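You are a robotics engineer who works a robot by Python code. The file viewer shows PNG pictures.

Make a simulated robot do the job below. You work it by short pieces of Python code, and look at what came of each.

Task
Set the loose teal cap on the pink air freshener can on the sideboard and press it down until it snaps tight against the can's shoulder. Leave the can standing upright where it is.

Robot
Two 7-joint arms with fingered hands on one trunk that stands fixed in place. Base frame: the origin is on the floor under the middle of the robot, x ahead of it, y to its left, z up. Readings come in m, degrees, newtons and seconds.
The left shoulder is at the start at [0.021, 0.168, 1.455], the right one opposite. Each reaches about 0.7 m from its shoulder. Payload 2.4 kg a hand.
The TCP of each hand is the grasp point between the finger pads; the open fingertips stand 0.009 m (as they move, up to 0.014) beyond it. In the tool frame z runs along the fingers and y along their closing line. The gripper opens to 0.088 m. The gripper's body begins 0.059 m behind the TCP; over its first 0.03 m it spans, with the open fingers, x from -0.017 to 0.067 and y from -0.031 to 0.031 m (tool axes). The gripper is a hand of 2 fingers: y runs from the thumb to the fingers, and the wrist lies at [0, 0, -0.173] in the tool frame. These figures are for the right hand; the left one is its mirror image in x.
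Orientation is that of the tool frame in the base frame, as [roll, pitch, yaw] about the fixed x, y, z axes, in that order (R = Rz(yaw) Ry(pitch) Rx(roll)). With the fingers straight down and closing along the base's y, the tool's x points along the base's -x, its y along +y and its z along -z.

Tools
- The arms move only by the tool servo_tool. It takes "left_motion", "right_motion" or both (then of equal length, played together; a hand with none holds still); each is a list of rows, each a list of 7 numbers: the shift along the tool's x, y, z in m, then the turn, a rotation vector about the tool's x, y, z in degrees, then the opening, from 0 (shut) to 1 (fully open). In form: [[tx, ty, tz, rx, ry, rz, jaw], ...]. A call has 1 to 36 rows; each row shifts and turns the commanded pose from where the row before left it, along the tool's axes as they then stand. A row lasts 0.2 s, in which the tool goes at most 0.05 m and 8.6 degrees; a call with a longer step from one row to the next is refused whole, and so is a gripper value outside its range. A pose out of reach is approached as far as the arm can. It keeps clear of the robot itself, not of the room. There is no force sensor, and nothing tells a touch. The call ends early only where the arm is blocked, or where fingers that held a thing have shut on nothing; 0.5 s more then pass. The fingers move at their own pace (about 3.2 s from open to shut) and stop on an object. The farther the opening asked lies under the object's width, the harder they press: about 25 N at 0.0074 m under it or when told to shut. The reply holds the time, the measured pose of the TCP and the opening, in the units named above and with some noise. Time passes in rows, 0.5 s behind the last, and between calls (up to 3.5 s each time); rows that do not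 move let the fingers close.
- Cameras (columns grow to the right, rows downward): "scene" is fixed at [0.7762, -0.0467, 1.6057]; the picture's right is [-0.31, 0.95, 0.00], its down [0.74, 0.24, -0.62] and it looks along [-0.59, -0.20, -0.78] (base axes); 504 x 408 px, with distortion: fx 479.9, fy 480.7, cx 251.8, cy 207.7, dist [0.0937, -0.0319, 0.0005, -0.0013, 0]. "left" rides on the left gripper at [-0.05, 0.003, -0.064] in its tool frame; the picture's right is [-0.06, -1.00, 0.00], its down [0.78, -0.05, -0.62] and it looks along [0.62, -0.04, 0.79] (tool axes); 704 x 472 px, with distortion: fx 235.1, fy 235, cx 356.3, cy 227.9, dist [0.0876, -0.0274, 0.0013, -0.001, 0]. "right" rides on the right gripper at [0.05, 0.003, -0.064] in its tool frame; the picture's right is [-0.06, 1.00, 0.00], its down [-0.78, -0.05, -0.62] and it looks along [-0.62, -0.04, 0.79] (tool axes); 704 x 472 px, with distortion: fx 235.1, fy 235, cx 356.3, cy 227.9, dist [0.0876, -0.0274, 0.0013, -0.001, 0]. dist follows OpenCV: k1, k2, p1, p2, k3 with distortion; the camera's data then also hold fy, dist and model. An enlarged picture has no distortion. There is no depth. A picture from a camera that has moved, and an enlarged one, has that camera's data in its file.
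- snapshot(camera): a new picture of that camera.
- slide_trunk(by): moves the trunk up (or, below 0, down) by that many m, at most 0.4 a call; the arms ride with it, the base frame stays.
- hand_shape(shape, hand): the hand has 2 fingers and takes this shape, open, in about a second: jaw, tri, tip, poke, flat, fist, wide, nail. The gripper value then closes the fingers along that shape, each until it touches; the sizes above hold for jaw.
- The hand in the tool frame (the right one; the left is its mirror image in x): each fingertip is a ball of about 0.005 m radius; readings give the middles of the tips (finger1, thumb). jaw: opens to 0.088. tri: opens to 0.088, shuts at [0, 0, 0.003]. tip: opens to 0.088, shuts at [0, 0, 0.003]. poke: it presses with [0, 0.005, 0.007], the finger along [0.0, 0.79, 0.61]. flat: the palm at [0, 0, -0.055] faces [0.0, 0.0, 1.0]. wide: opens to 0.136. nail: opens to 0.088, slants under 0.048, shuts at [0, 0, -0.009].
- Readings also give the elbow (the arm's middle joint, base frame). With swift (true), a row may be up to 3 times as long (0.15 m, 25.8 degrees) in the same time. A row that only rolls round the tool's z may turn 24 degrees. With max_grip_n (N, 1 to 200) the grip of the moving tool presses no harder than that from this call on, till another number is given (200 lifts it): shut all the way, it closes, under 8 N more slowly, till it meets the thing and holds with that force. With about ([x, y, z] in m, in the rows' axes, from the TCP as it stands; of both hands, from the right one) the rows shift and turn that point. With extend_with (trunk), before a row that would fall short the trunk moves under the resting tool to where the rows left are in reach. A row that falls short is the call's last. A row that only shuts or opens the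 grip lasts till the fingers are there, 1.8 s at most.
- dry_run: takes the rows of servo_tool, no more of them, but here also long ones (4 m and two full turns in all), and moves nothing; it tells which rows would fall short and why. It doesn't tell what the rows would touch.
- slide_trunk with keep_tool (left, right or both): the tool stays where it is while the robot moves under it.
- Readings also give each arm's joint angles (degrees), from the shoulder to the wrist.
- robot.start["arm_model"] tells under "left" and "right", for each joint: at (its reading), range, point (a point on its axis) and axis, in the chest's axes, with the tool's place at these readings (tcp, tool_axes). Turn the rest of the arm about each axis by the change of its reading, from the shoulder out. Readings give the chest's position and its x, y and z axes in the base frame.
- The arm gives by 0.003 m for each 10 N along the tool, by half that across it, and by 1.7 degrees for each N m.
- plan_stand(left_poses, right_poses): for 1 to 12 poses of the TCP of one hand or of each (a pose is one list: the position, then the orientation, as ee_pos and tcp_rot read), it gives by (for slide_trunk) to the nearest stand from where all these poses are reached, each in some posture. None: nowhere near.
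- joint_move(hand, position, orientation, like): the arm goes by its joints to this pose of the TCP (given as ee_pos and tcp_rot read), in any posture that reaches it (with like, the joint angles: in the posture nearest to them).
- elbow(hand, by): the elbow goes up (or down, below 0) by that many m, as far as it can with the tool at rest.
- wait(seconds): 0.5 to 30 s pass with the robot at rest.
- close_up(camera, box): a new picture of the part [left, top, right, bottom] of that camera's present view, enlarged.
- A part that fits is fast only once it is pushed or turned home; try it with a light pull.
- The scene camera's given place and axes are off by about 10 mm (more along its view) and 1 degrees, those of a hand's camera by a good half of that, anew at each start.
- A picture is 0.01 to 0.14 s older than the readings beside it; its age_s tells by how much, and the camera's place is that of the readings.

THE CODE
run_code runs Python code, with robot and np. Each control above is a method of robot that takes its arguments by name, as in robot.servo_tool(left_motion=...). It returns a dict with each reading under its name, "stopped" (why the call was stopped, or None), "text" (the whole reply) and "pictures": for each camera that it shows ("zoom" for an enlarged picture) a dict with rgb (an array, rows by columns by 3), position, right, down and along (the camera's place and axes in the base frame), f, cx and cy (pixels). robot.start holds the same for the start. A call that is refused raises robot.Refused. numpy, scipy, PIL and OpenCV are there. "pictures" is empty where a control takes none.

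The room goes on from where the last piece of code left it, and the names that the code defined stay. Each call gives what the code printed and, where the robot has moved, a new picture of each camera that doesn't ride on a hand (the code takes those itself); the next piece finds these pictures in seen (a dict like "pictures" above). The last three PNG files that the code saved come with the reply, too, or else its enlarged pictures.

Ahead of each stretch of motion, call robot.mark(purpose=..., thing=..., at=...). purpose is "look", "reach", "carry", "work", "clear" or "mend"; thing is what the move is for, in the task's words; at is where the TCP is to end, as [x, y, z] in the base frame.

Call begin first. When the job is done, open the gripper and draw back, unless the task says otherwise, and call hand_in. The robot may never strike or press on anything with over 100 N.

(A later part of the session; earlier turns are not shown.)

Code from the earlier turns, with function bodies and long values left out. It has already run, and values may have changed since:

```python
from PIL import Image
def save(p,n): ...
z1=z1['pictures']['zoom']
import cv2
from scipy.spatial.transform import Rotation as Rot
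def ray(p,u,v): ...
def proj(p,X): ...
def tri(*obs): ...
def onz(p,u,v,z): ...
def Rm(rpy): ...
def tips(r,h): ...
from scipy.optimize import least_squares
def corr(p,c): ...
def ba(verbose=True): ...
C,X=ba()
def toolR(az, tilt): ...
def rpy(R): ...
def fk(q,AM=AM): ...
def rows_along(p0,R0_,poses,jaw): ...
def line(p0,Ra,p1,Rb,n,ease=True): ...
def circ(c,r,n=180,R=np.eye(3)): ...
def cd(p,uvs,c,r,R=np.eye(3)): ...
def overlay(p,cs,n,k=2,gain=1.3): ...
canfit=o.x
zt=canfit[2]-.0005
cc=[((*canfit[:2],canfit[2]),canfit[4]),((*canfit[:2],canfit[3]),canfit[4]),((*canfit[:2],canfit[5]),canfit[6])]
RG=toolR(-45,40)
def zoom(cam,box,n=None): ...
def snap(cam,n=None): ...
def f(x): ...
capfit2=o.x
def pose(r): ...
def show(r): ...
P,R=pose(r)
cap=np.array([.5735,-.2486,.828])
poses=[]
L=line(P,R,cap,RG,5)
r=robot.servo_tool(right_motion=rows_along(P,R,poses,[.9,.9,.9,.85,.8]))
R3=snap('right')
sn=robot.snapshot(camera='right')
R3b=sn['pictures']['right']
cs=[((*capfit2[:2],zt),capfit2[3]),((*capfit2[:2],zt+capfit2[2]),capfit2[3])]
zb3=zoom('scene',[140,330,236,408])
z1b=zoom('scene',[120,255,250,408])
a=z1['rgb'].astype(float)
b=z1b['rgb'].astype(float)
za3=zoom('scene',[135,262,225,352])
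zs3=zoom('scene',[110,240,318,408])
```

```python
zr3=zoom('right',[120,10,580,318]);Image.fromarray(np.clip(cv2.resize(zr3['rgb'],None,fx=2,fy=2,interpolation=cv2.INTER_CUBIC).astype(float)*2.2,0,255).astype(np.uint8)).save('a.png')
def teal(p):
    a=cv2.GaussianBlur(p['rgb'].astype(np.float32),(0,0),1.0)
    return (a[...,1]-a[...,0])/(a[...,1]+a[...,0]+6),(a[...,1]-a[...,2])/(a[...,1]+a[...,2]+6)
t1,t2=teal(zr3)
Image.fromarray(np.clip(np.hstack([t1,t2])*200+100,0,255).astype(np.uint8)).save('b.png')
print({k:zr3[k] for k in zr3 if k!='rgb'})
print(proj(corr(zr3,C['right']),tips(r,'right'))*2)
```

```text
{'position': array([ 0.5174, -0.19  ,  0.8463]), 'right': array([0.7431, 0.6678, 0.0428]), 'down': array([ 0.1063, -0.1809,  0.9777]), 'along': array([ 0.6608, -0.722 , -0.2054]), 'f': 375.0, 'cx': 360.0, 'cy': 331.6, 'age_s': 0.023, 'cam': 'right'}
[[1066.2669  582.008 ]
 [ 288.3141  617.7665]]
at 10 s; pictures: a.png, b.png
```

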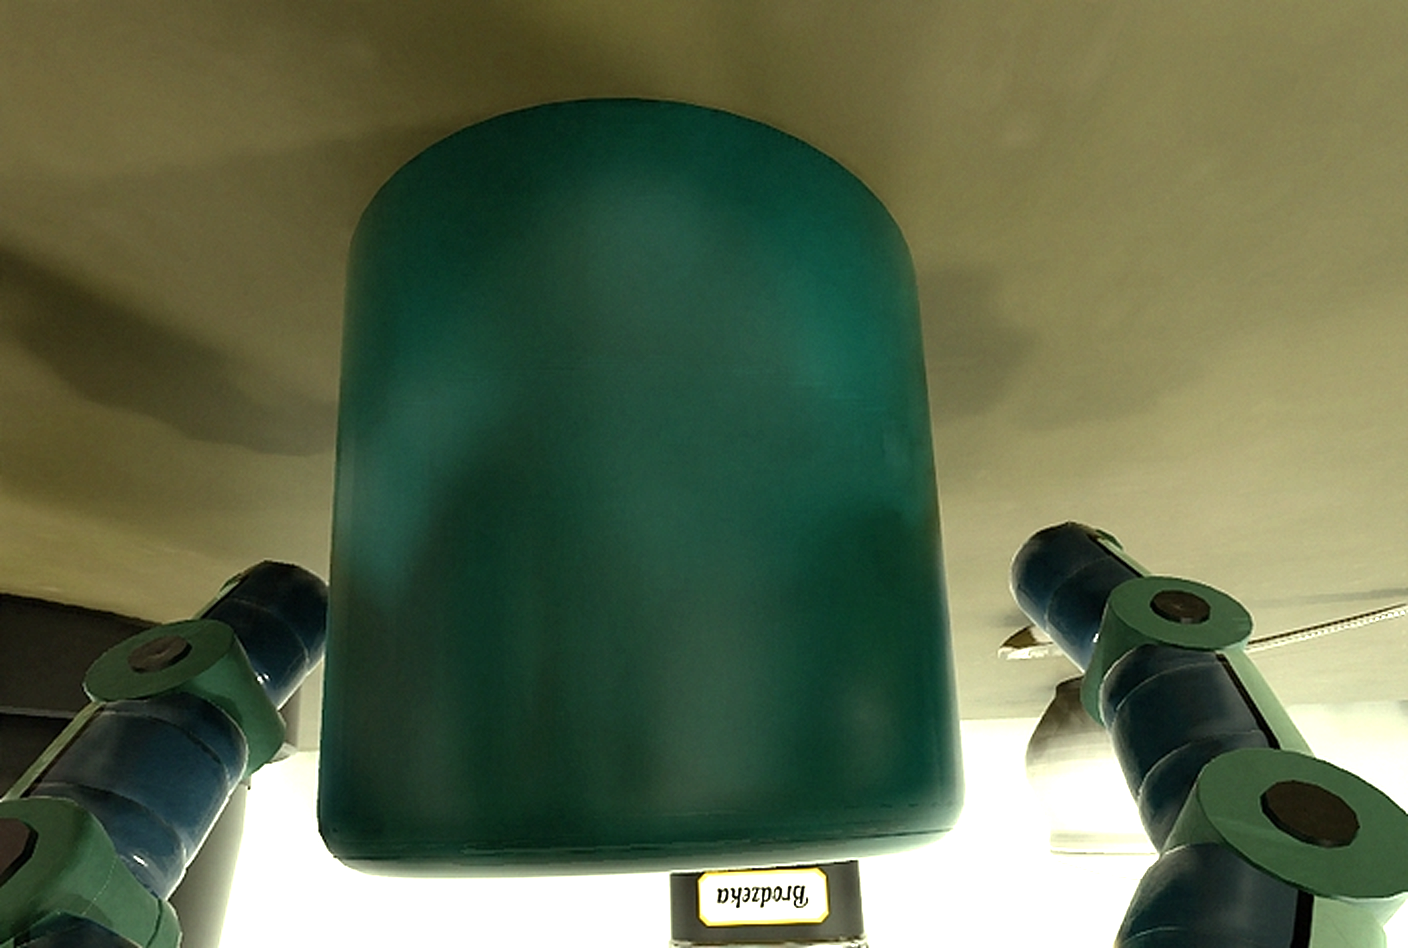

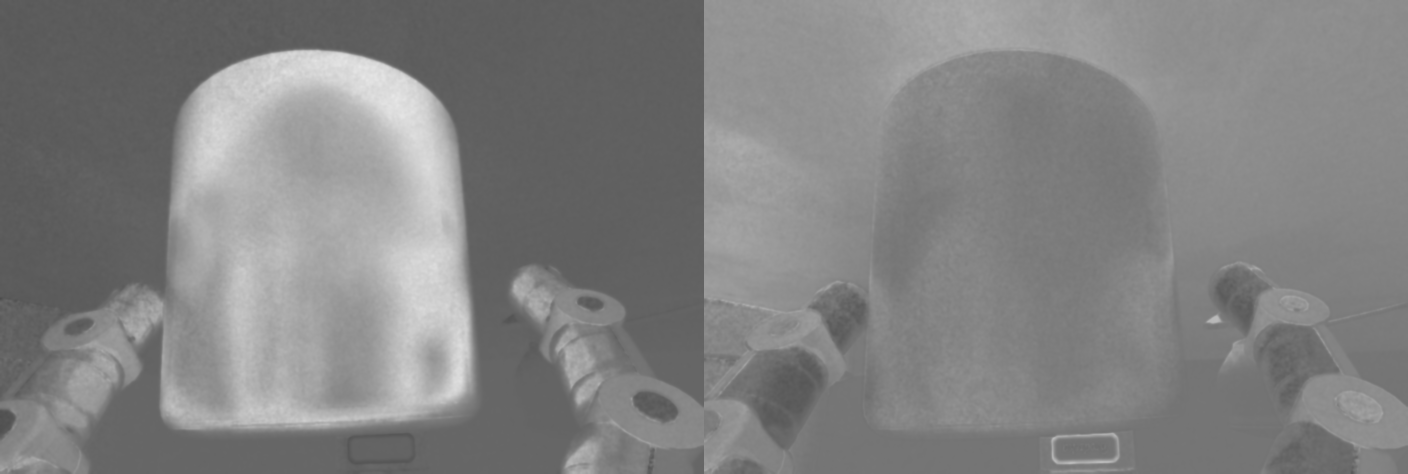

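```python
h2=lambda a:(np.array(a,float)+.5)/2-.5
def sided(p,uvs,c,ax,rad):
    out=[]
    for uv in uvs:
        o,d=ray(p,*uv);n=np.cross(d,ax);n/=np.linalg.norm(n)
        out.append((abs((np.array(c)-o)@n)-rad)/np.linalg.norm(np.array(c)-o)*p['f'])
    return out
def fitcap(p,side,rim,top,x0,rad=.0276):
    q=corr(p,C[p['cam']])
    def f(x):
        Rr=Rot.from_rotvec([x[3],x[4],0]).as_matrix();c=x[:3]
        return sided(q,side,c,Rr[:,2],rad)+cd(q,rim,c,rad,Rr)+[ (proj(q,circ(c+Rr[:,2]*x[5],rad-.003,180,Rr))@np.array([.045,1])).max()-(uv@np.array([.045,1])) for uv in top]
    o=least_squares(f,x0,x_scale=[.001,.001,.001,.01,.01,.001]);print(np.round(o.fun,1));return o.x
side=h2([(346,280),(339,420),(332,560),(325,700),(319,810),(919,290),(932,450),(945,600),(955,720),(962,790)])
rim=h2([(361,217),(400,171),(470,126),(540,105),(620,98),(700,106),(780,132),(850,175),(900,230)])
top=h2([(500,876),(640,872),(780,864)])
x=fitcap(zr3,side,rim,top,[.57,-.249,.796,0,0,.055]);print(x,np.degrees(x[3:5]))
P,R=pose(r);cen=x[:3]+Rot.from_rotvec([x[3],x[4],0]).apply([0,0,P[2]-x[2]]);print(cen-P,R.T@(cen-P))
tp3=h2([(220,548),(238,462),(283,398),(345,356),(400,346),(560,440),(238,630),(290,688),(380,712),(460,692)])
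bt3=h2([(272,730),(310,780),(360,808)])
q=corr(zb3,C['scene'])
o=least_squares(lambda y:cd(q,tp3,(y[0],y[1],zt+.0518),.0274)+cd(q,bt3,(y[0],y[1],zt),.0274),[.57,-.249]);print(o.x,np.round(o.fun,1))
```

```text
[ 0.7  0.3  0.  -0.3 -0.4  1.   0.3  0.  -0.3 -0.1  0.1 -1.1  0.1  0.5
  0.7  0.6 -0.4 -1.2 -0.1  0.5 -0.7  0.2]
[ 0.5673 -0.2475  0.8002  0.0244  0.0164  0.0512] [1.3968 0.9382]
[-0.0035  0.0011 -0.    ] [ 0.0025 -0.0017 -0.0021]
[ 0.5697 -0.2513] [-3.4 -2.1 -0.3  1.6  0.4 -2.1 -1.7 -0.2 -0.6 -1.5  2.9  2.   0.4]
at 10 s; pictures: none, as the robot has not moved
```

```python
tgt=P+np.array([-.003,.0006,0.0005])
robot.mark(purpose='reach',thing='teal cap',at=tgt.tolist())
rows=rows_along(P,R,[(tgt,R)],.74)+[[0,0,0,0,0,0,0]]
r=robot.servo_tool(right_motion=rows);show(r);r4=r
zr4=zoom('right',[120,10,580,318])
def big(p,n,g=2.0): Image.fromarray(np.clip(cv2.resize(p['rgb'],None,fx=2,fy=2,interpolation=cv2.INTER_CUBIC).astype(float)*g,0,255).astype(np.uint8)).save(n)
big(zr4,'a.png')
zb4=zoom('scene',[140,330,236,408]);overlay(zb4,cs+[(t,.005) for t in tips(r,'right')],'b.png',gain=1.6)
```

```text
{'stopped': None, 'time_s': 11.3, 'right_ee_pos': [0.5689, -0.2481, 0.8293], 'right_tcp_rot': [179.9, 39.9, 134.5], 'right_width': 0.0466, 'right_shape': 'jaw', 'right_fingertips': [[0.0003, 0.0278, 0.0029], [0.0004, -0.031, 0.0028]], 'right_joint angles': [53.1, 20.1, -32.9, 70.8, 1.3, -87.1, -26.1], 'right_elbow': [0.2519, -0.2474, 0.9196], "right joints allow a turn about the tool's z of": [240.0, -170.0], 'chest position': [0.0305, -0.0008, 1.084]}
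at 11 s; pictures: scene, a.png, b.png
```

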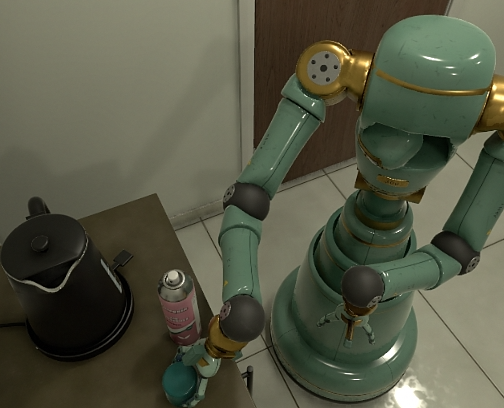

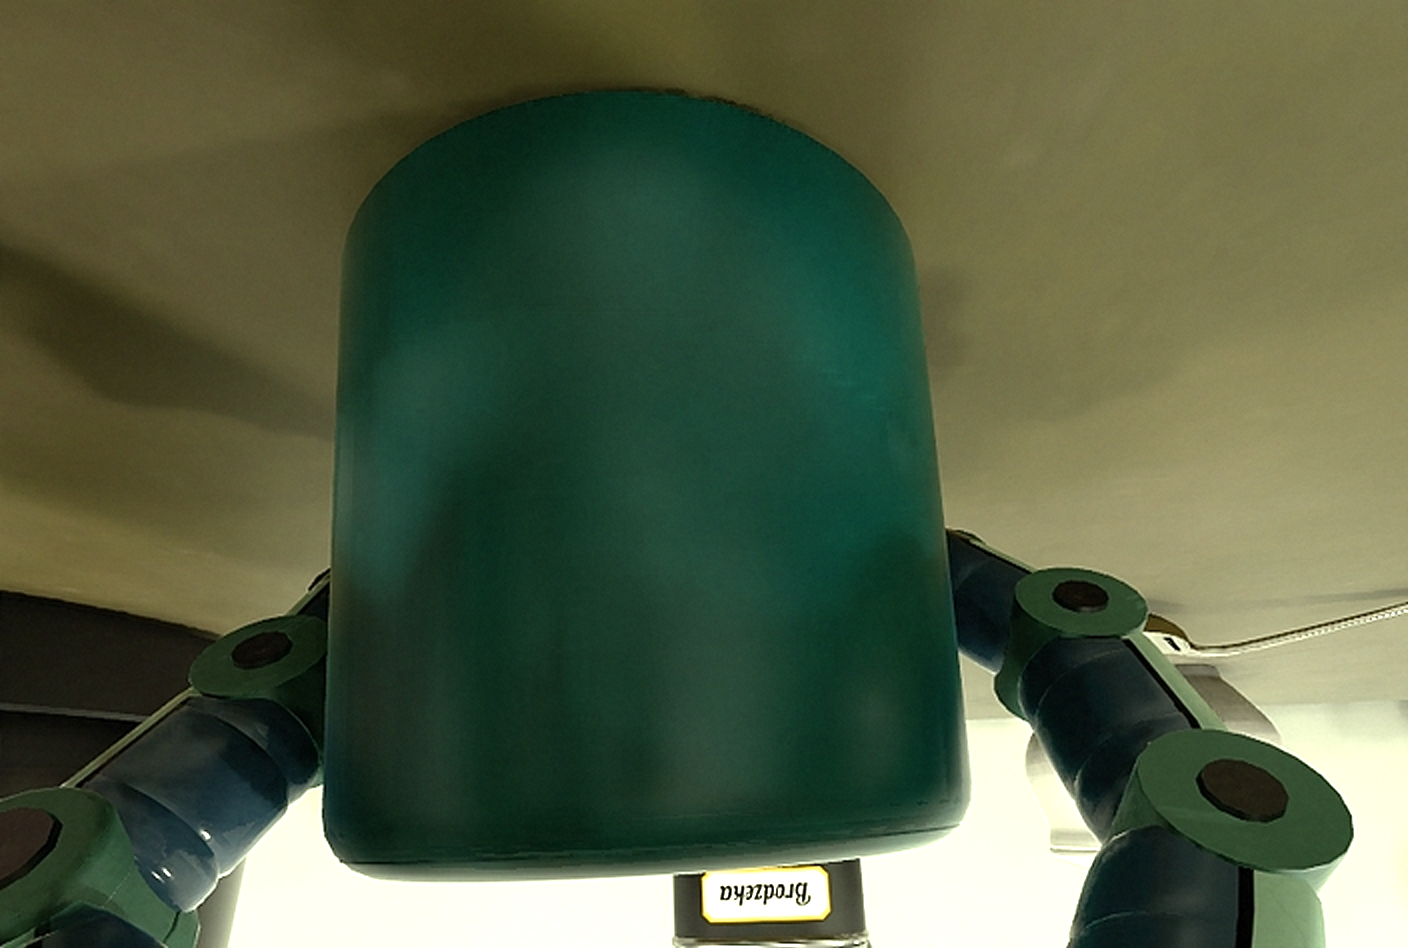

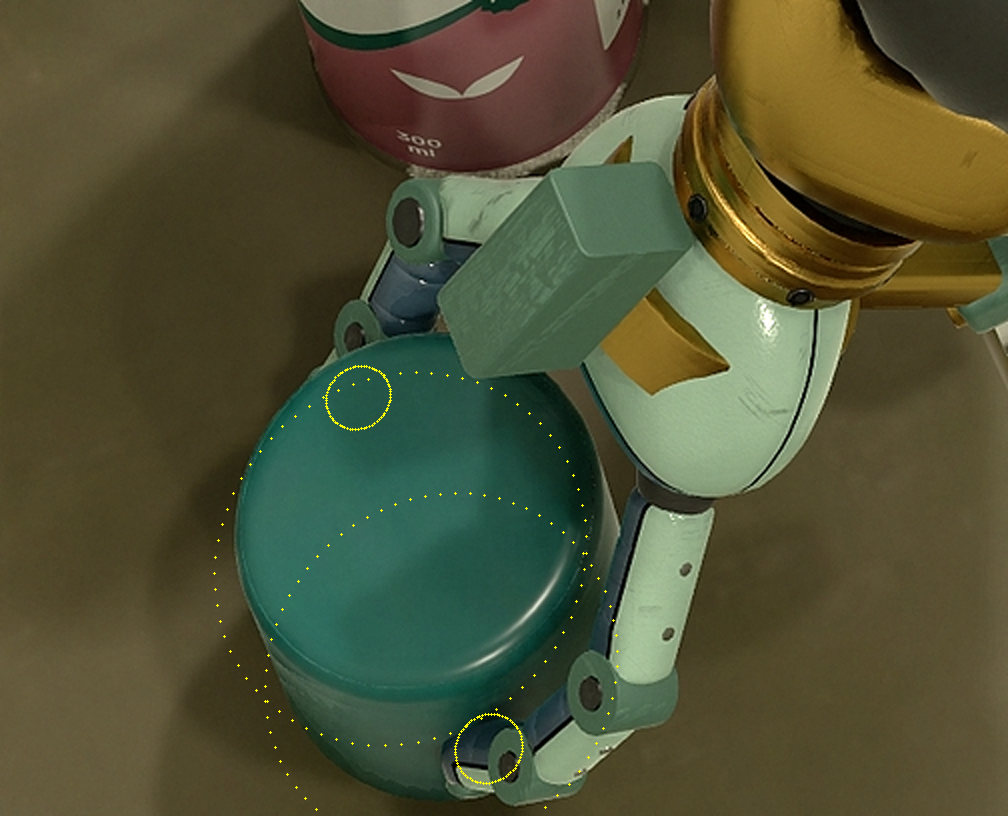

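```python
side=h2([(342,280),(336,420),(331,560),(323,810),(919,290),(935,450),(943,520),(962,690),(970,780)])
rim=h2([(357,212),(400,163),(470,120),(540,98),(620,90),(700,99),(780,124),(850,169),(900,224)])
top=h2([(500,880),(640,875),(780,865)])
x=fitcap(zr4,side,rim,top,[.57,-.249,.796,0,0,.055],rad=.0275);print(x,np.degrees(x[3:5]))
P,R=pose(r);rim_t=R.T@(x[:3]-P);print('rim centre from TCP (base)',x[:3]-P,rim_t)
off=RG@rim_t
above=np.array([canfit[0]-off[0],canfit[1]-off[1],1.043]);print(above)
fz=[.006,.022,.05,.085,.12,.153,.182,.204,.217,.222,.221,.218,above[2]-P[2]]
fx=[0,0,0,0,0,0,.03,.12,.3,.55,.78,.94,1]
poses=[(np.array([*(P[:2]+(above[:2]-P[:2])*a),P[2]+z]),R) for a,z in zip(fx,fz)]
rows=rows_along(P,R,poses,0)
print(robot.dry_run(right_motion=rows)['text'])
```

```text
[ 0.3  0.3  0.  -0.7  1.   0.2  0.3  0.2 -0.6  0.3 -0.9 -0.2  0.6  1.
  0.3 -0.2 -1.7  0.  -0.2 -0.8  1. ]
[ 0.5635 -0.2467  0.8008  0.008   0.0274  0.0511] [0.4568 1.5702]
rim centre from TCP (base) [-0.0054  0.0014 -0.0285] [ 0.022  -0.003   0.0188]
[ 0.4788 -0.2871  1.043 ]
every row is in reach
right fingertips at the last pose, as now bent (base frame): [[0.5, -0.268, 1.039], [0.458, -0.309, 1.039]]
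at 11 s; pictures: scene
```

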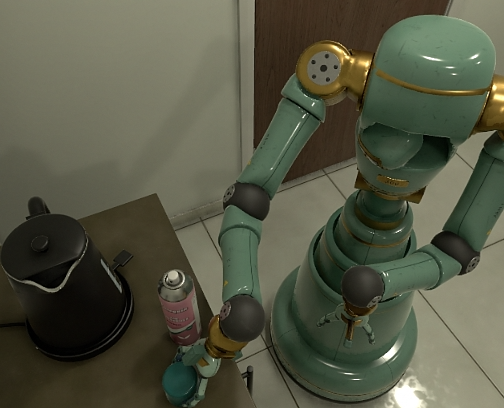

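```python
robot.mark(purpose='carry',thing='teal cap',at=above.tolist())
r=robot.servo_tool(right_motion=rows);show(r);r5=r
zr5=zoom('right',[110,0,590,322])
overlay(zr5,cc,'a.png',gain=1.8)
za5=zoom('scene',[100,215,260,345]);overlay(za5,cc+[(t,.005) for t in tips(r,'right')],'b.png',gain=1.4)
R5=snap('right','c.png')
```

```text
{'stopped': None, 'time_s': 14.4, 'right_ee_pos': [0.4788, -0.2862, 1.0438], 'right_tcp_rot': [179.5, 40.3, 134.4], 'right_width': 0.0466, 'right_shape': 'jaw', 'right_fingertips': [[0.0003, 0.0278, 0.0029], [0.0002, -0.0304, 0.0022]], 'right_joint angles': [85.1, 50.3, -54.7, 104.0, 44.2, -114.5, -13.8], 'right_elbow': [0.2337, -0.3619, 1.0616], "right joints allow a turn about the tool's z of": [180.0, -170.0], 'chest position': [0.0306, -0.0011, 1.0848]}
at 14 s; pictures: scene, a.png, b.png, c.png
```

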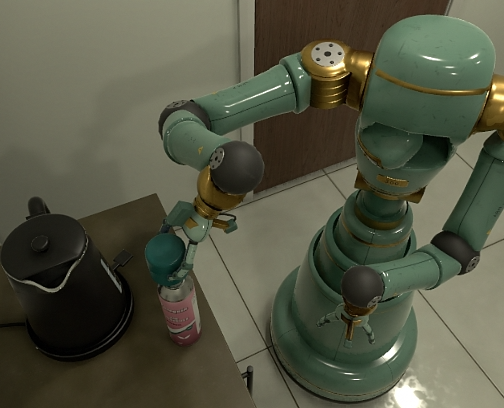

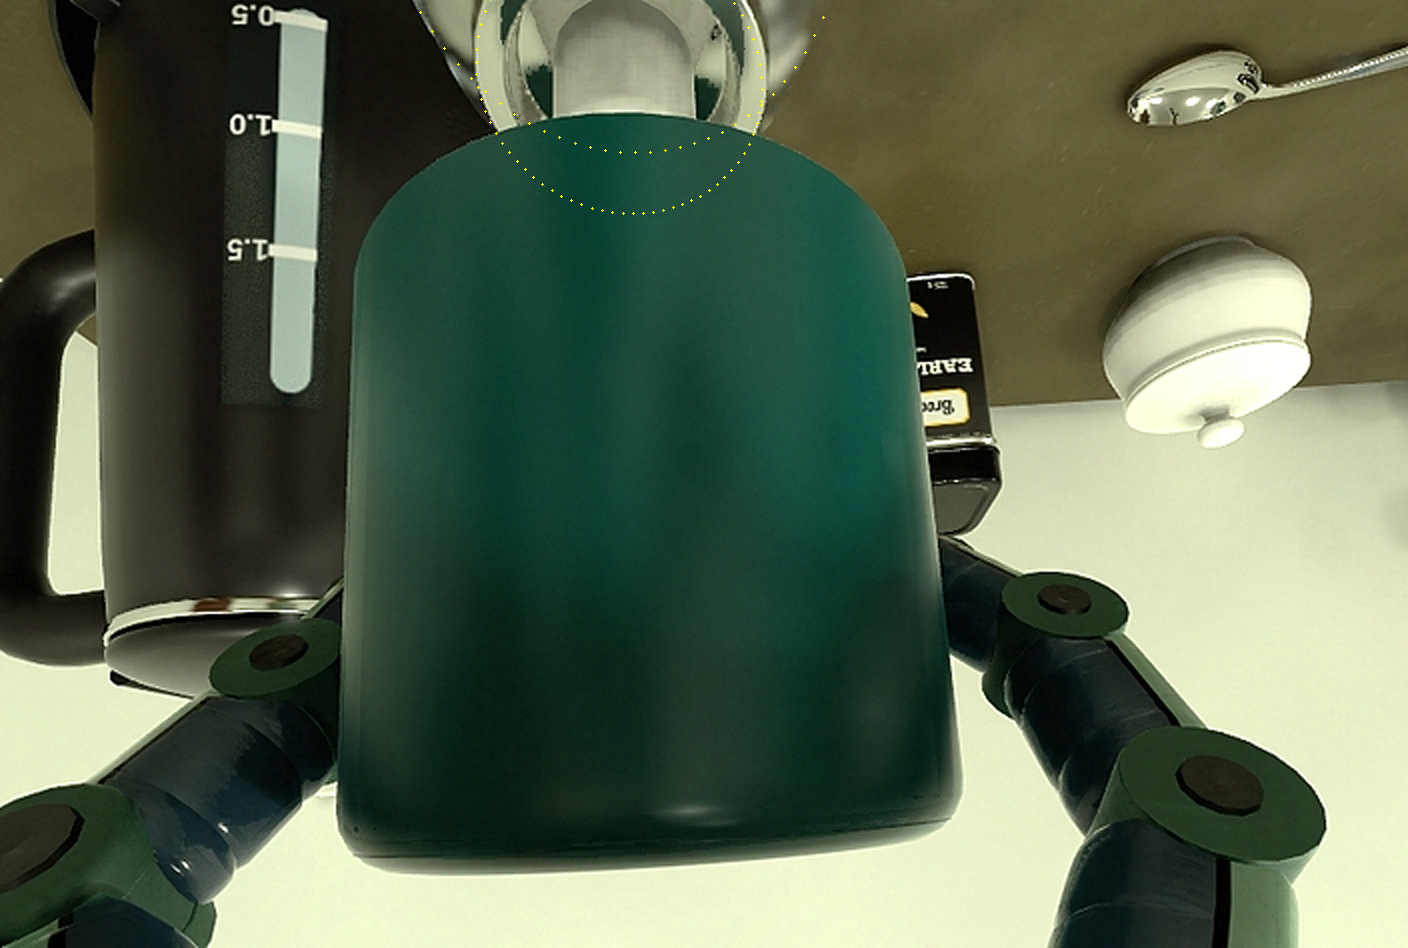

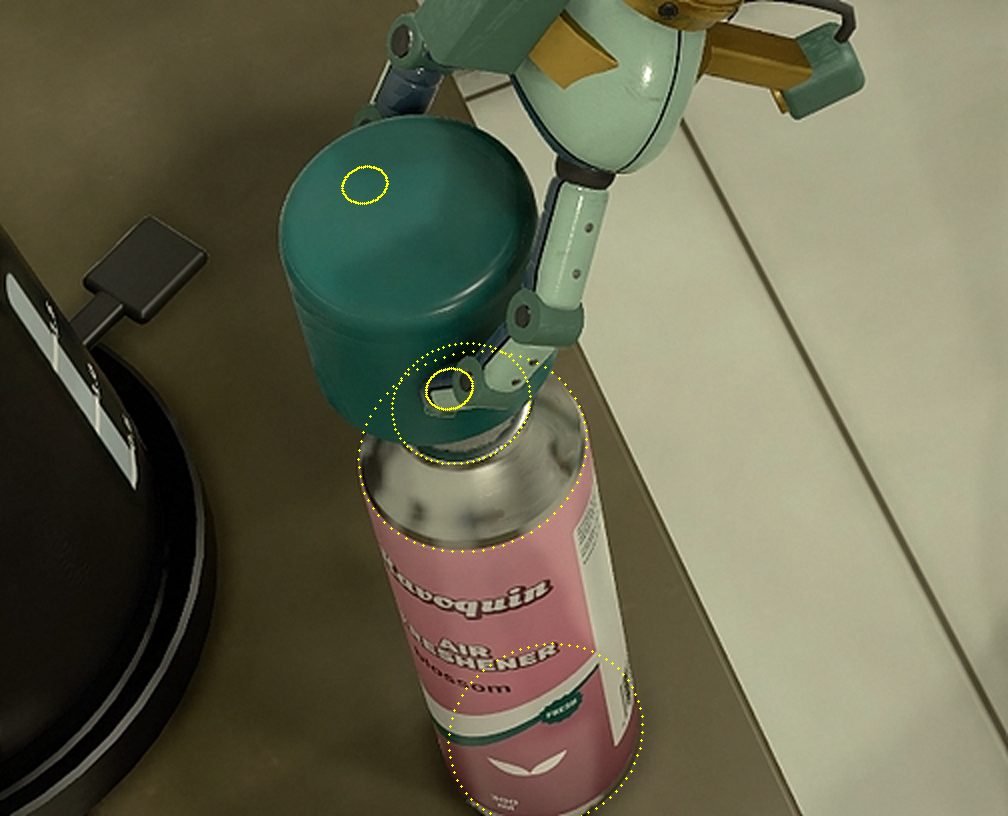

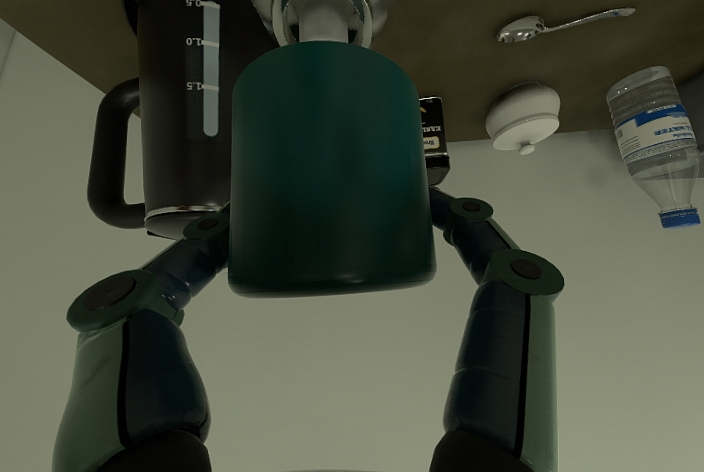

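```python
side5=h2([(354,290),(349,420),(344,560),(337,810),(912,320),(927,450),(935,520),(955,700),(963,780)])
rim5=h2([(366,236),(400,191),(450,153),(500,132),(560,118),(620,113),(690,118),(760,136),(830,171),(885,223)])
top5=h2([(500,874),(640,869),(780,857)])
x=fitcap(zr5,side5,rim5,top5,[.473,-.286,1.015,0,0,.052],rad=.0275);print(x,np.degrees(x[3:5]));x5=x
zc5=zoom('scene',[120,225,220,306])
Rc=Rot.from_rotvec([x[3],x[4],0]).as_matrix()
overlay(zc5,[(x[:3],.0275,Rc),(x[:3]+Rc[:,2]*(x[5]-.002),.0275,Rc)],'a.png',gain=1.8)
```

```text
[ 0.3  0.4  0.4 -0.3 -0.1  0.   0.1 -0.  -0.3 -0.1 -0.8  0.  -0.  -0.
  0.2  0.3  0.1 -0.1  0.2 -0.5 -1.2  1.7]
[ 0.4743 -0.2841  1.016   0.0133  0.0274  0.0507] [0.7639 1.5722]
at 14 s; pictures: a.png
```

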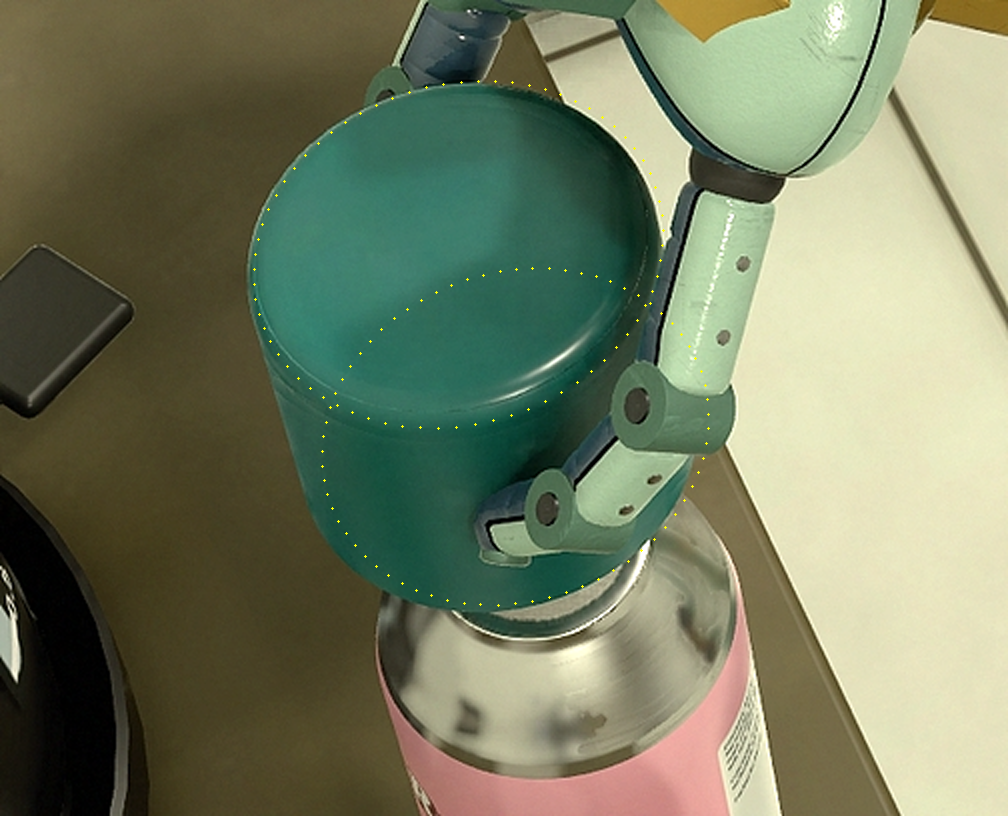

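```python
q=corr(zr5,C['right']);qs=corr(zc5,C['scene'])
s_top=h2([(247,268),(262,205),(305,147),(365,108),(430,87),(490,84),(580,114),(635,172)])
s_side=h2([(263,350),(283,425),(302,495)])
s_rim=h2([(325,543),(365,580),(420,605),(480,613),(540,604),(600,578),(640,547),(686,480)])
def f(x):
    Rr=Rot.from_rotvec([x[3],x[4],0]).as_matrix();c=x[:3];rad=x[6];c2=c+x[7:10]
    a=sided(q,side5,c2,Rr[:,2],rad)+cd(q,rim5,c2,rad,Rr)+[(proj(q,circ(c2+Rr[:,2]*x[5],rad-.003,180,Rr))@np.array([.045,1])).max()-(uv@np.array([.045,1])) for uv in top5[1:2]]
    b=sided(qs,s_side,c,Rr[:,2],rad)+cd(qs,s_rim,c,rad,Rr)+cd(qs,s_top,c+Rr[:,2]*(x[5]-.0015),rad,Rr)
    return a+b+list(x[7:10]/.002)
o=least_squares(f,[*x5,.0275,0,0,0],x_scale=[.001]*3+[.01]*2+[.001]*5);print(o.x,np.degrees(o.x[3:5]),np.round(o.fun,1));xj=o.x
# can ring in the hand picture
rg5=h2([(487,0),(477,35),(478,80),(496,128),(752,5),(763,50),(767,90),(757,130)])
o2=least_squares(lambda y:cd(q,rg5,y,canfit[6])+[(y[2]-canfit[5])/.002],[*canfit[:2],canfit[5]]);print(o2.x,np.round(o2.fun,1))
```

```text
[ 0.4763 -0.2859  1.0155 -0.0079  0.0107  0.0512  0.0275 -0.0018  0.0014
  0.0007] [-0.4549  0.6143] [ 0.9  0.4 -0.2 -1.8  0.6  0.2 -0.1 -0.9 -1.5  1.  -0.1  0.2 -0.2 -0.5
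 -0.4 -0.1  0.   0.5  1.4 -0.1 -1.5  0.5  2.2  1.6  0.3 -0.4 -0.4 -0.6
 -0.4 -0.1  1.4 -2.  -0.7  0.2  0.   0.5  0.7 -0.3 -1.1 -0.9  0.7  0.3]
[ 0.4728 -0.2843  0.9832] [-0.7 -0.1  0.4  0.6  1.4 -1.  -0.1 -0.2  0.4]
at 14 s; pictures: none, as the robot has not moved
```

```python
P,R=pose(r)
c=xj[:3].copy();dR=Rot.from_rotvec([-xj[3],-xj[4],0]).as_matrix()
c1=c+np.array([-.0022,.0007,0]);c1[2]=.973
P1=c1+dR@(P-c);R1_=dR@R
poses=[]
for a,z in zip([.6,1,1,1,1,1],[.12,.35,.6,.8,.93,1]):
    poses.append((np.array([*(P[:2]+(P1[:2]-P[:2])*a),P[2]+(P1[2]-P[2])*z]),Rot.from_rotvec(np.array([-xj[3],-xj[4],0])*a).as_matrix()@R))
robot.mark(purpose='carry',thing='teal cap',at=P1.tolist())
r=robot.servo_tool(right_motion=rows_along(P,R,poses,0));show(r);r6=r;print(P1,rpy(R1_))
zr6=zoom('right',[110,0,590,322]);overlay(zr6,cc[1:2],'a.png',gain=1.8)
zc6=zoom('scene',[125,245,225,326]);overlay(zc6,cc[1:2]+[((*canfit[:2],.973),.0275),((*canfit[:2],.973+.0497),.0275)],'b.png',gain=1.6)
```

```text
{'stopped': None, 'time_s': 16.0, 'right_ee_pos': [0.4759, -0.2862, 0.9993], 'right_tcp_rot': [179.0, 40.5, 134.1], 'right_width': 0.0466, 'right_shape': 'jaw', 'right_fingertips': [[0.0003, 0.0278, 0.0029], [0.0002, -0.0304, 0.0022]], 'right_joint angles': [80.8, 53.9, -59.4, 108.1, 43.7, -108.4, -8.0], 'right_elbow': [0.2234, -0.3735, 1.0465], "right joints allow a turn about the tool's z of": [190.0, -170.0], 'chest position': [0.0306, -0.0012, 1.0848]}
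[ 0.4763 -0.2857  1.0013] [178.5057  40.4005 133.7562]
at 16 s; pictures: scene, a.png, b.png
```

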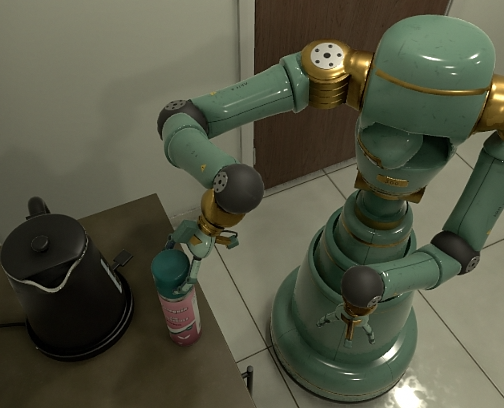

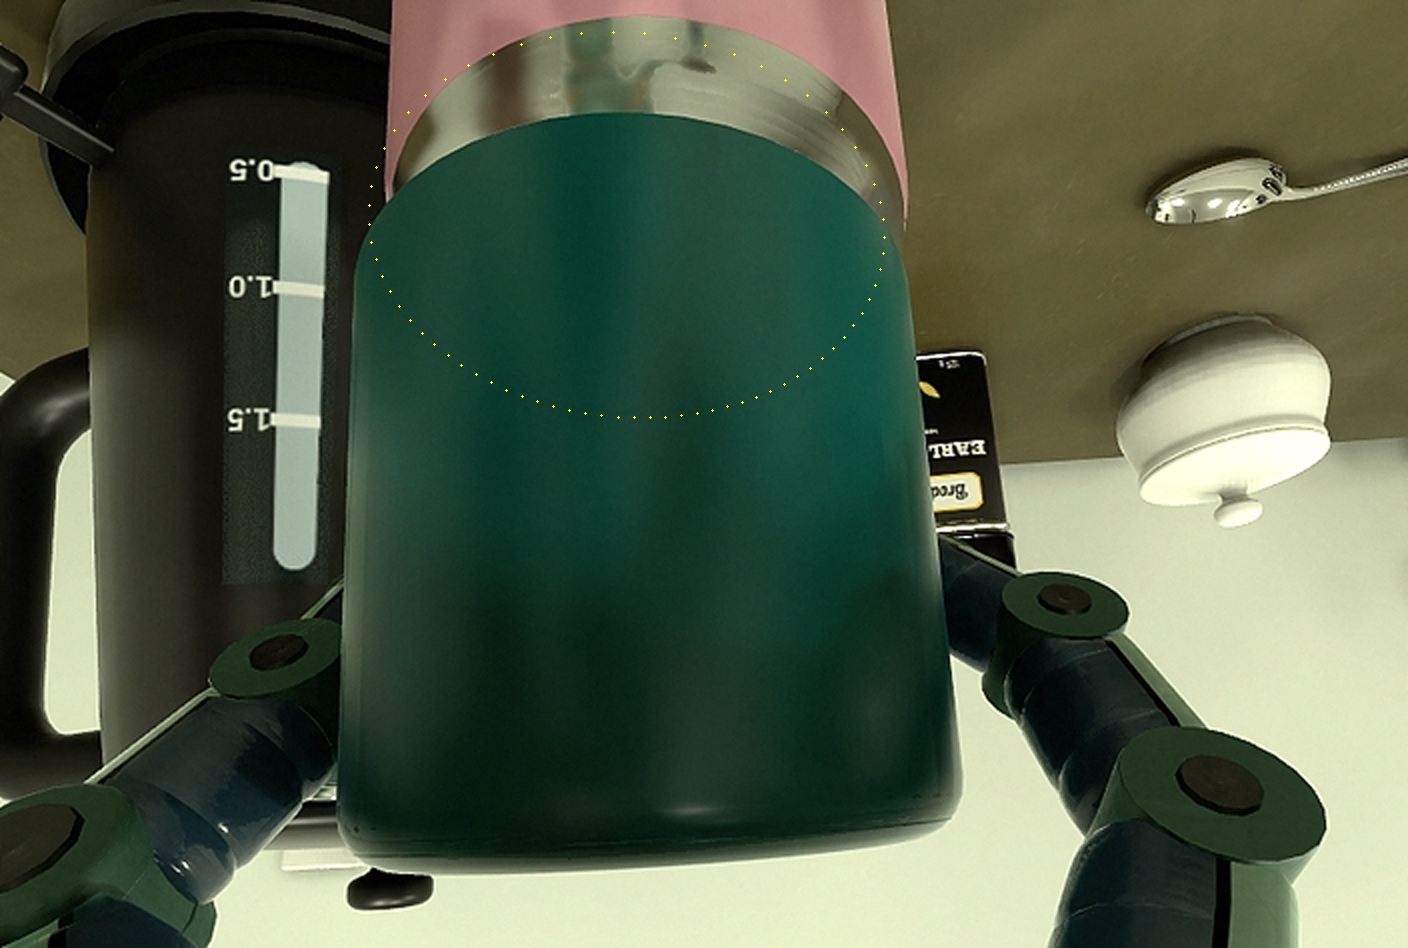

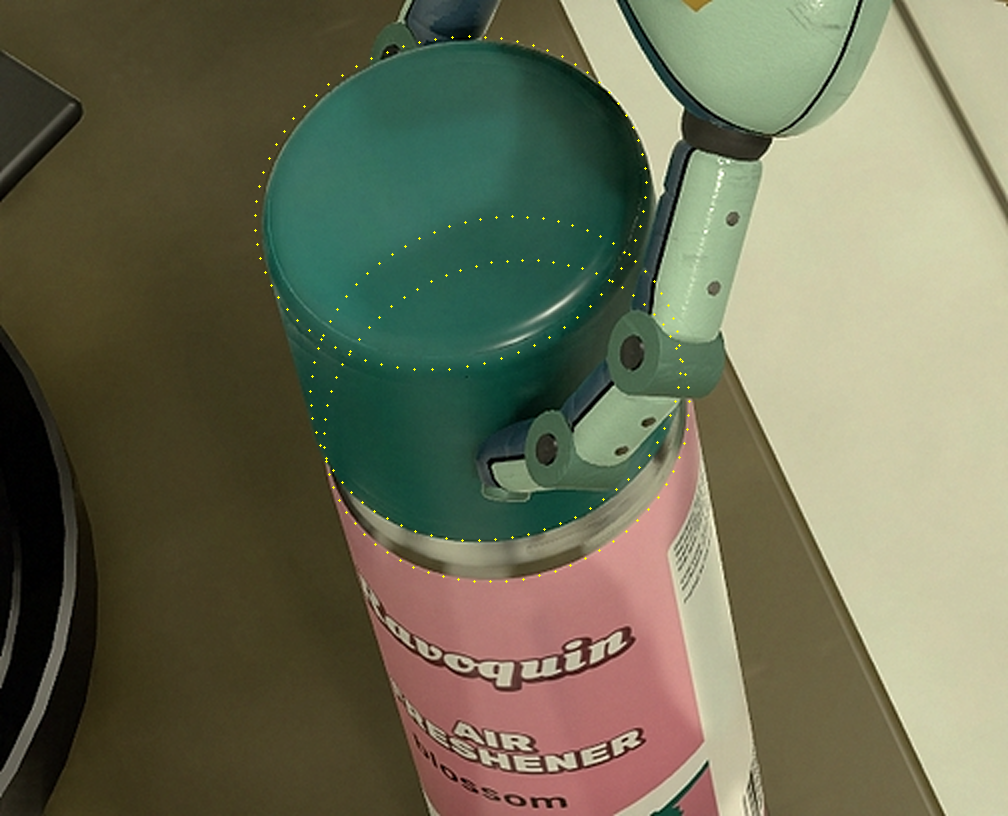

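```python
q=corr(zr6,C['right']);qs=corr(zc6,C['scene'])
xc=fitcap(zr6,side5,rim5,top5,[.473,-.286,.973,0,0,.052],rad=.0275);print('cap',xc,np.degrees(xc[3:5]))
cside=h2([(392,5),(389,90),(386,185),(886,5),(897,100),(908,205)])
csh=h2([(397,160),(420,112),(470,62),(540,29),(620,15),(700,21),(770,47),(840,98),(885,158)])
def fitcan(q,cside,csh,free=True):
    def f(x):
        Rr=Rot.from_rotvec([x[3],x[4],0]).as_matrix()
        return sided(q,cside,x[:3],Rr[:,2],.0275)+cd(q,csh,x[:3],x[5],Rr)+list(x[3:5]/(.03 if free else .001))
    o=least_squares(f,[.473,-.286,.96,0,0,.027],x_scale=[.001]*3+[.01]*2+[.001]);print('can',o.x,np.degrees(o.x[3:5]),np.round(o.fun,1));return o.x
xn=fitcan(q,cside,csh);xn0=fitcan(q,cside,csh,False)
s_top=h2([(263,225),(278,160),(318,106),(380,62),(440,44),(500,41),(580,70),(630,122),(652,185)])
s_side=h2([(275,290),(295,360),(314,435)])
s_rim=h2([(340,482),(380,517),(430,537),(490,542),(550,529),(605,502),(650,463),(677,420)])
def f(x):
    Rr=Rot.from_rotvec([x[3],x[4],0]).as_matrix();c=x[:3];rad=x[5]
    return sided(qs,s_side,c,Rr[:,2],rad)+cd(qs,s_rim,c,rad,Rr)+cd(qs,s_top,c+Rr[:,2]*.0497,rad,Rr)+[(x[2]-.972)/.0005]
o=least_squares(f,[.473,-.286,.972,0,0,.0275],x_scale=[.001]*3+[.01]*2+[.001]);print('scene cap',o.x,np.degrees(o.x[3:5]),np.round(o.fun,1))
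cs_side=h2([(331,478),(357,575),(395,700),(427,808),(692,402),(713,520),(738,660),(766,805)])
o=least_squares(lambda y:sided(qs,cs_side,(*y,.96),np.array([0,0,1.]),.0275)+list((y-canfit[:2])/.001),canfit[:2]);print('scene can',o.x,np.round(o.fun,1))
```

```text
[ 0.3  0.4  0.4 -0.3 -0.1  0.   0.1 -0.  -0.3 -0.1 -0.8  0.  -0.  -0.
  0.2  0.3  0.1 -0.1  0.2 -0.5 -1.2  1.7]
cap [ 0.4718 -0.2829  0.9706  0.017   0.0204  0.0507] [0.9749 1.167 ]
can [ 0.4737 -0.2832  0.9596  0.0133 -0.0094  0.0266] [ 0.7639 -0.5405] [ 0.7 -0.2 -1.3 -0.2  0.4  0.5  0.4 -0.   0.1 -0.2  0.2  0.8 -0.3 -1.2
  0.3  0.4 -0.3]
can [ 0.4737 -0.2831  0.9598  0.0003 -0.0004  0.0266] [ 0.018  -0.0204] [-0.5 -0.9 -1.4  1.3  1.1  0.5  0.5  0.6  0.8  0.3  0.3  0.4 -1.  -2.
 -0.2  0.3 -0.4]
scene cap [ 0.4733 -0.2858  0.972  -0.0205  0.0051  0.0275] [-1.1762  0.2924] [-0.   0.2  1.5  0.7  0.4 -0.3 -0.8 -1.5 -0.8  0.9  2.5 -0.6 -0.6 -0.9
  0.1  0.2  1.  -0.2 -1.4 -0.4 -0.1]
scene can [ 0.4745 -0.2856] [-2.1  0.2  1.3  2.7  1.9  0.9 -0.3 -0.6  1.1  0.2]
at 16 s; pictures: none, as the robot has not moved
```

```python
P,R=pose(r);fw=np.array([.7071,-.7071,0])
c=xc[:3].copy();dR=Rot.from_rotvec(fw*np.radians(.8)).as_matrix()
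Pb=c+np.array([.0014,.0003,0])+dR@(P-c);Rb=dR@R
def pp(d): return (Pb+np.array([0,0,-d])+fw*.3*max(0,d-.011),Rb)
poses=[pp(d) for d in(.002,.005,.008,.0105,.013,.015,.017)]
robot.mark(purpose='work',thing='teal cap',at=poses[-1][0].tolist())
r=robot.servo_tool(right_motion=rows_along(P,R,poses,0));show(r);r7=r;cmd=poses[-1];print(cmd[0],rpy(Rb))
zr7=zoom('right',[110,0,590,322]);big(zr7,'a.png',1.8)
zc7=zoom('scene',[125,245,225,326]);overlay(zc7,cc[1:2],'b.png',gain=1.6)
```

```text
{'stopped': None, 'time_s': 17.7, 'right_ee_pos': [0.4774, -0.2863, 0.9885], 'right_tcp_rot': [177.6, 40.7, 133.2], 'right_width': 0.0466, 'right_shape': 'jaw', 'right_fingertips': [[0.0003, 0.0278, 0.0029], [0.0002, -0.0304, 0.0022]], 'right_joint angles': [79.0, 54.2, -59.5, 107.9, 42.5, -106.1, -7.2], 'right_elbow': [0.2214, -0.3718, 1.0425], "right joints allow a turn about the tool's z of": [190.0, -180.0], 'chest position': [0.0285, 0.0006, 1.0839]}
[ 0.4783 -0.2875  0.9823] [177.9483  40.4827 133.4171]
at 18 s; pictures: scene, a.png, b.png
```

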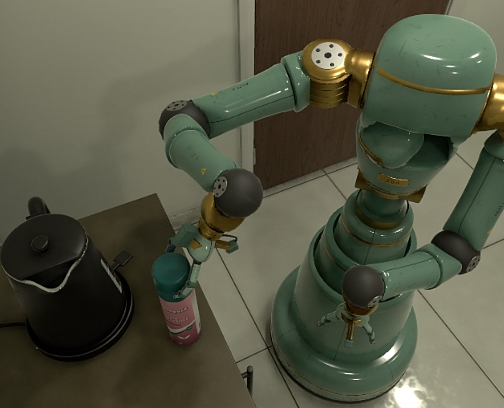

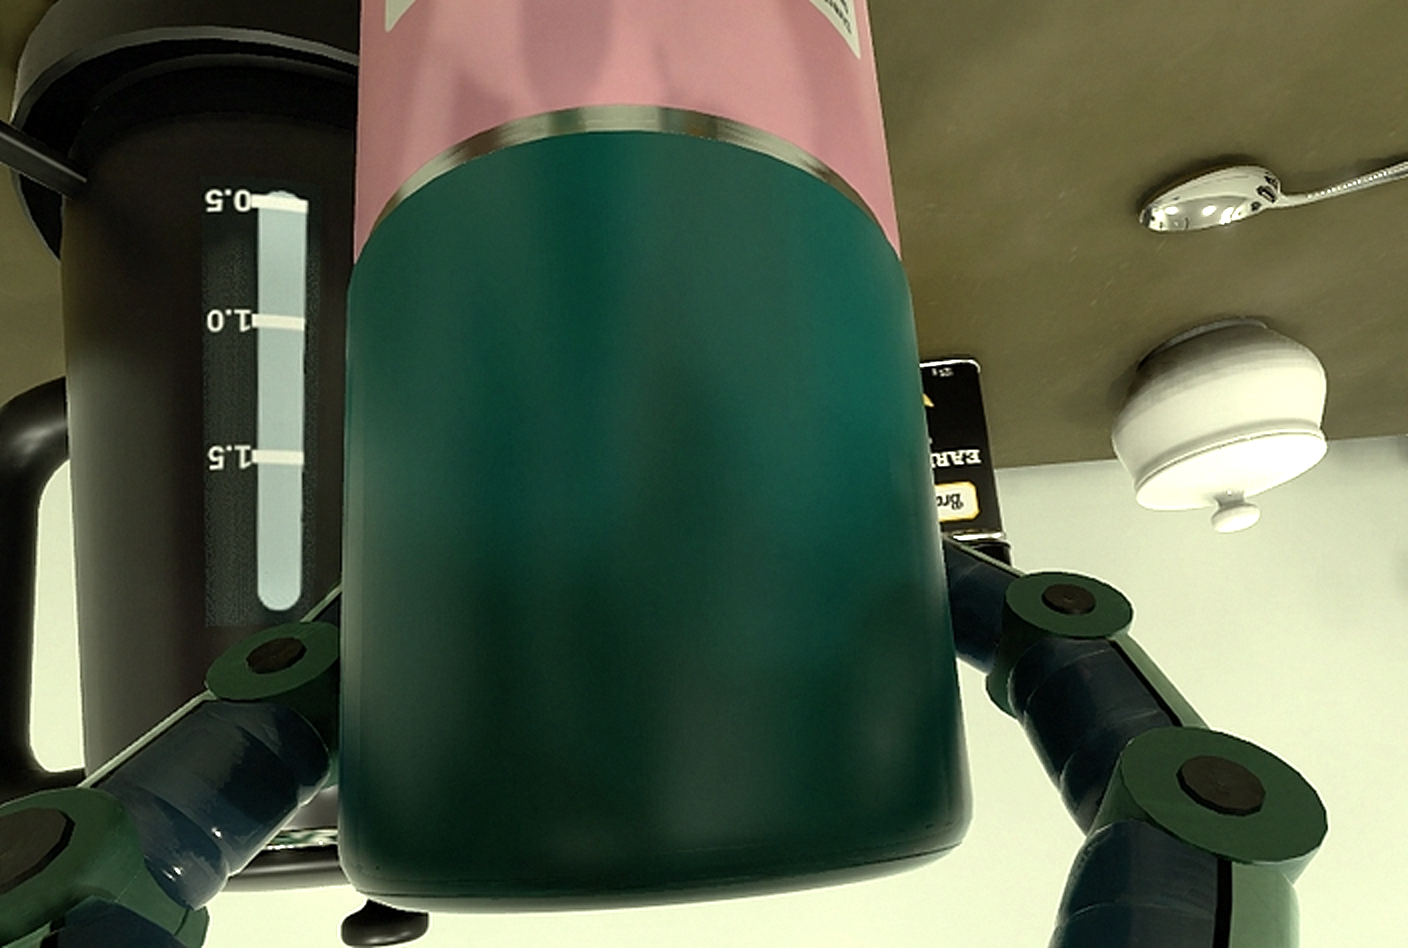

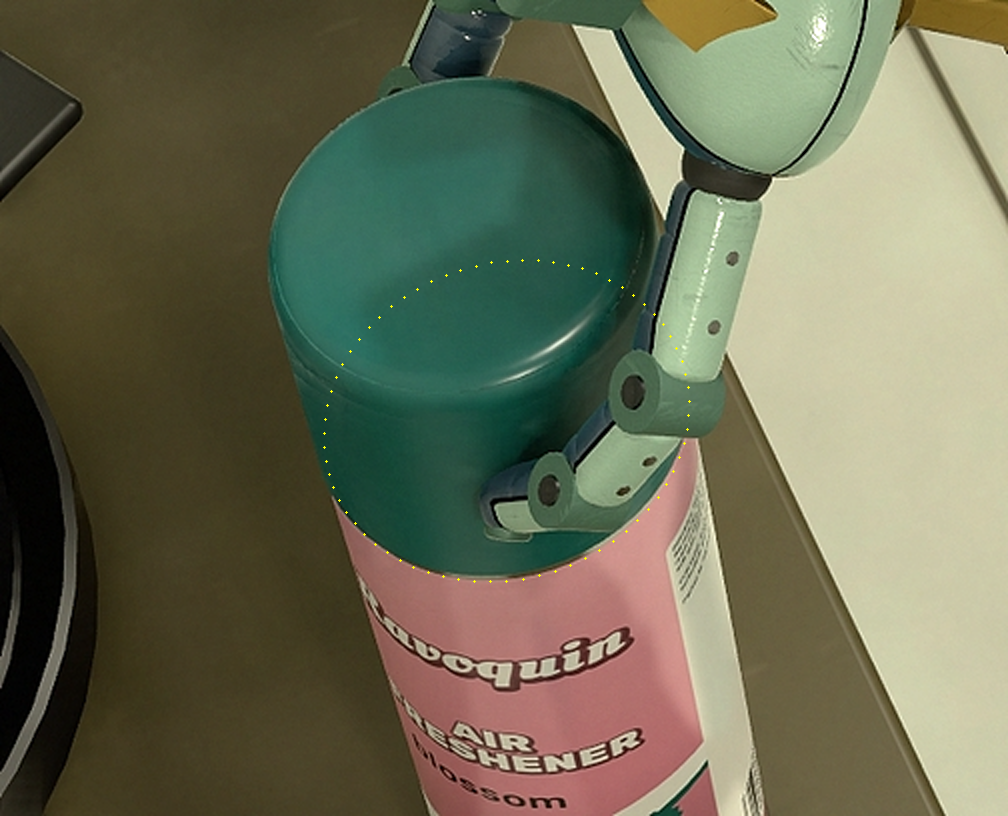

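```python
q=corr(zr7,C['right']);qs=corr(zc7,C['scene'])
side7=h2([(349,310),(345,420),(342,560),(338,840),(915,320),(931,450),(940,520),(961,700),(972,800)])
rim7=h2([(365,247),(400,206),(450,171),(500,150),(560,136),(620,131),(690,135),(760,153),(830,187),(885,236)])
top7=h2([(500,912),(640,907),(780,892)])
xc7=fitcap(zr7,side7,rim7,top7,[.473,-.286,.963,0,0,.052],rad=.0275);print('cap',xc7,np.degrees(xc7[3:5]))
cside=h2([(360,5),(357,130),(354,255),(872,5),(886,130),(901,250)])
csh=h2([(375,222),(410,180),(470,138),(540,113),(620,104),(700,111),(770,132),(830,167),(875,215)])
xn7=fitcan(q,cside,csh)
s_top=h2([(268,260),(283,195),(323,141),(385,98),(445,79),(505,77),(585,105),(635,156),(656,205)])
s_side=h2([(281,330),(300,400),(326,485)])
s_rim=h2([(345,516),(385,551),(435,571),(490,576),(550,566),(605,540),(650,502),(680,453)])
def f(x):
    Rr=Rot.from_rotvec([x[3],x[4],0]).as_matrix();c=x[:3];rad=x[5]
    return sided(qs,s_side,c,Rr[:,2],rad)+cd(qs,s_rim,c,rad,Rr)+cd(qs,s_top,c+Rr[:,2]*.0497,rad,Rr)+[(x[2]-.9615)/.0005]
o=least_squares(f,[.473,-.286,.962,0,0,.0275],x_scale=[.001]*3+[.01]*2+[.001]);print('scene cap',o.x,np.degrees(o.x[3:5]),np.round(o.fun,1))
z=zoom('scene',[150,280,205,315]);big(z,'a.png',1.8)
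z=zoom('right',[220,25,430,125]);big(z,'b.png',1.8)
L7=snap('left','c.png')
```

```text
[ 0.2  0.6  0.4 -0.7  0.5  0.4  0.5 -0.1 -0.6 -0.1 -0.7 -0.2  0.2  0.3
  0.4  0.6 -0.2 -0.7 -0.4 -1.  -1.7  2.7]
cap [ 0.4722 -0.283   0.963   0.0168  0.0096  0.0506] [0.9627 0.5499]
can [ 0.4725 -0.2834  0.9593  0.0117  0.0084  0.0267] [0.672  0.4836] [ 0.1  0.  -0.   0.6 -0.2 -0.4  0.7 -0.8 -0.4  0.2  0.1  0.2  0.2 -0.1
 -0.2  0.4  0.3]
scene cap [ 0.4732 -0.2865  0.9615 -0.0199  0.0057  0.0279] [-1.1402  0.3238] [-0.1  0.7  0.4  0.7  0.4 -0.2 -0.8 -0.8 -0.5  0.7  1.5 -0.6 -0.3 -0.6
 -0.1  0.5  0.7 -0.1 -1.1 -0.2 -0. ]
at 18 s; pictures: a.png, b.png, c.png
```

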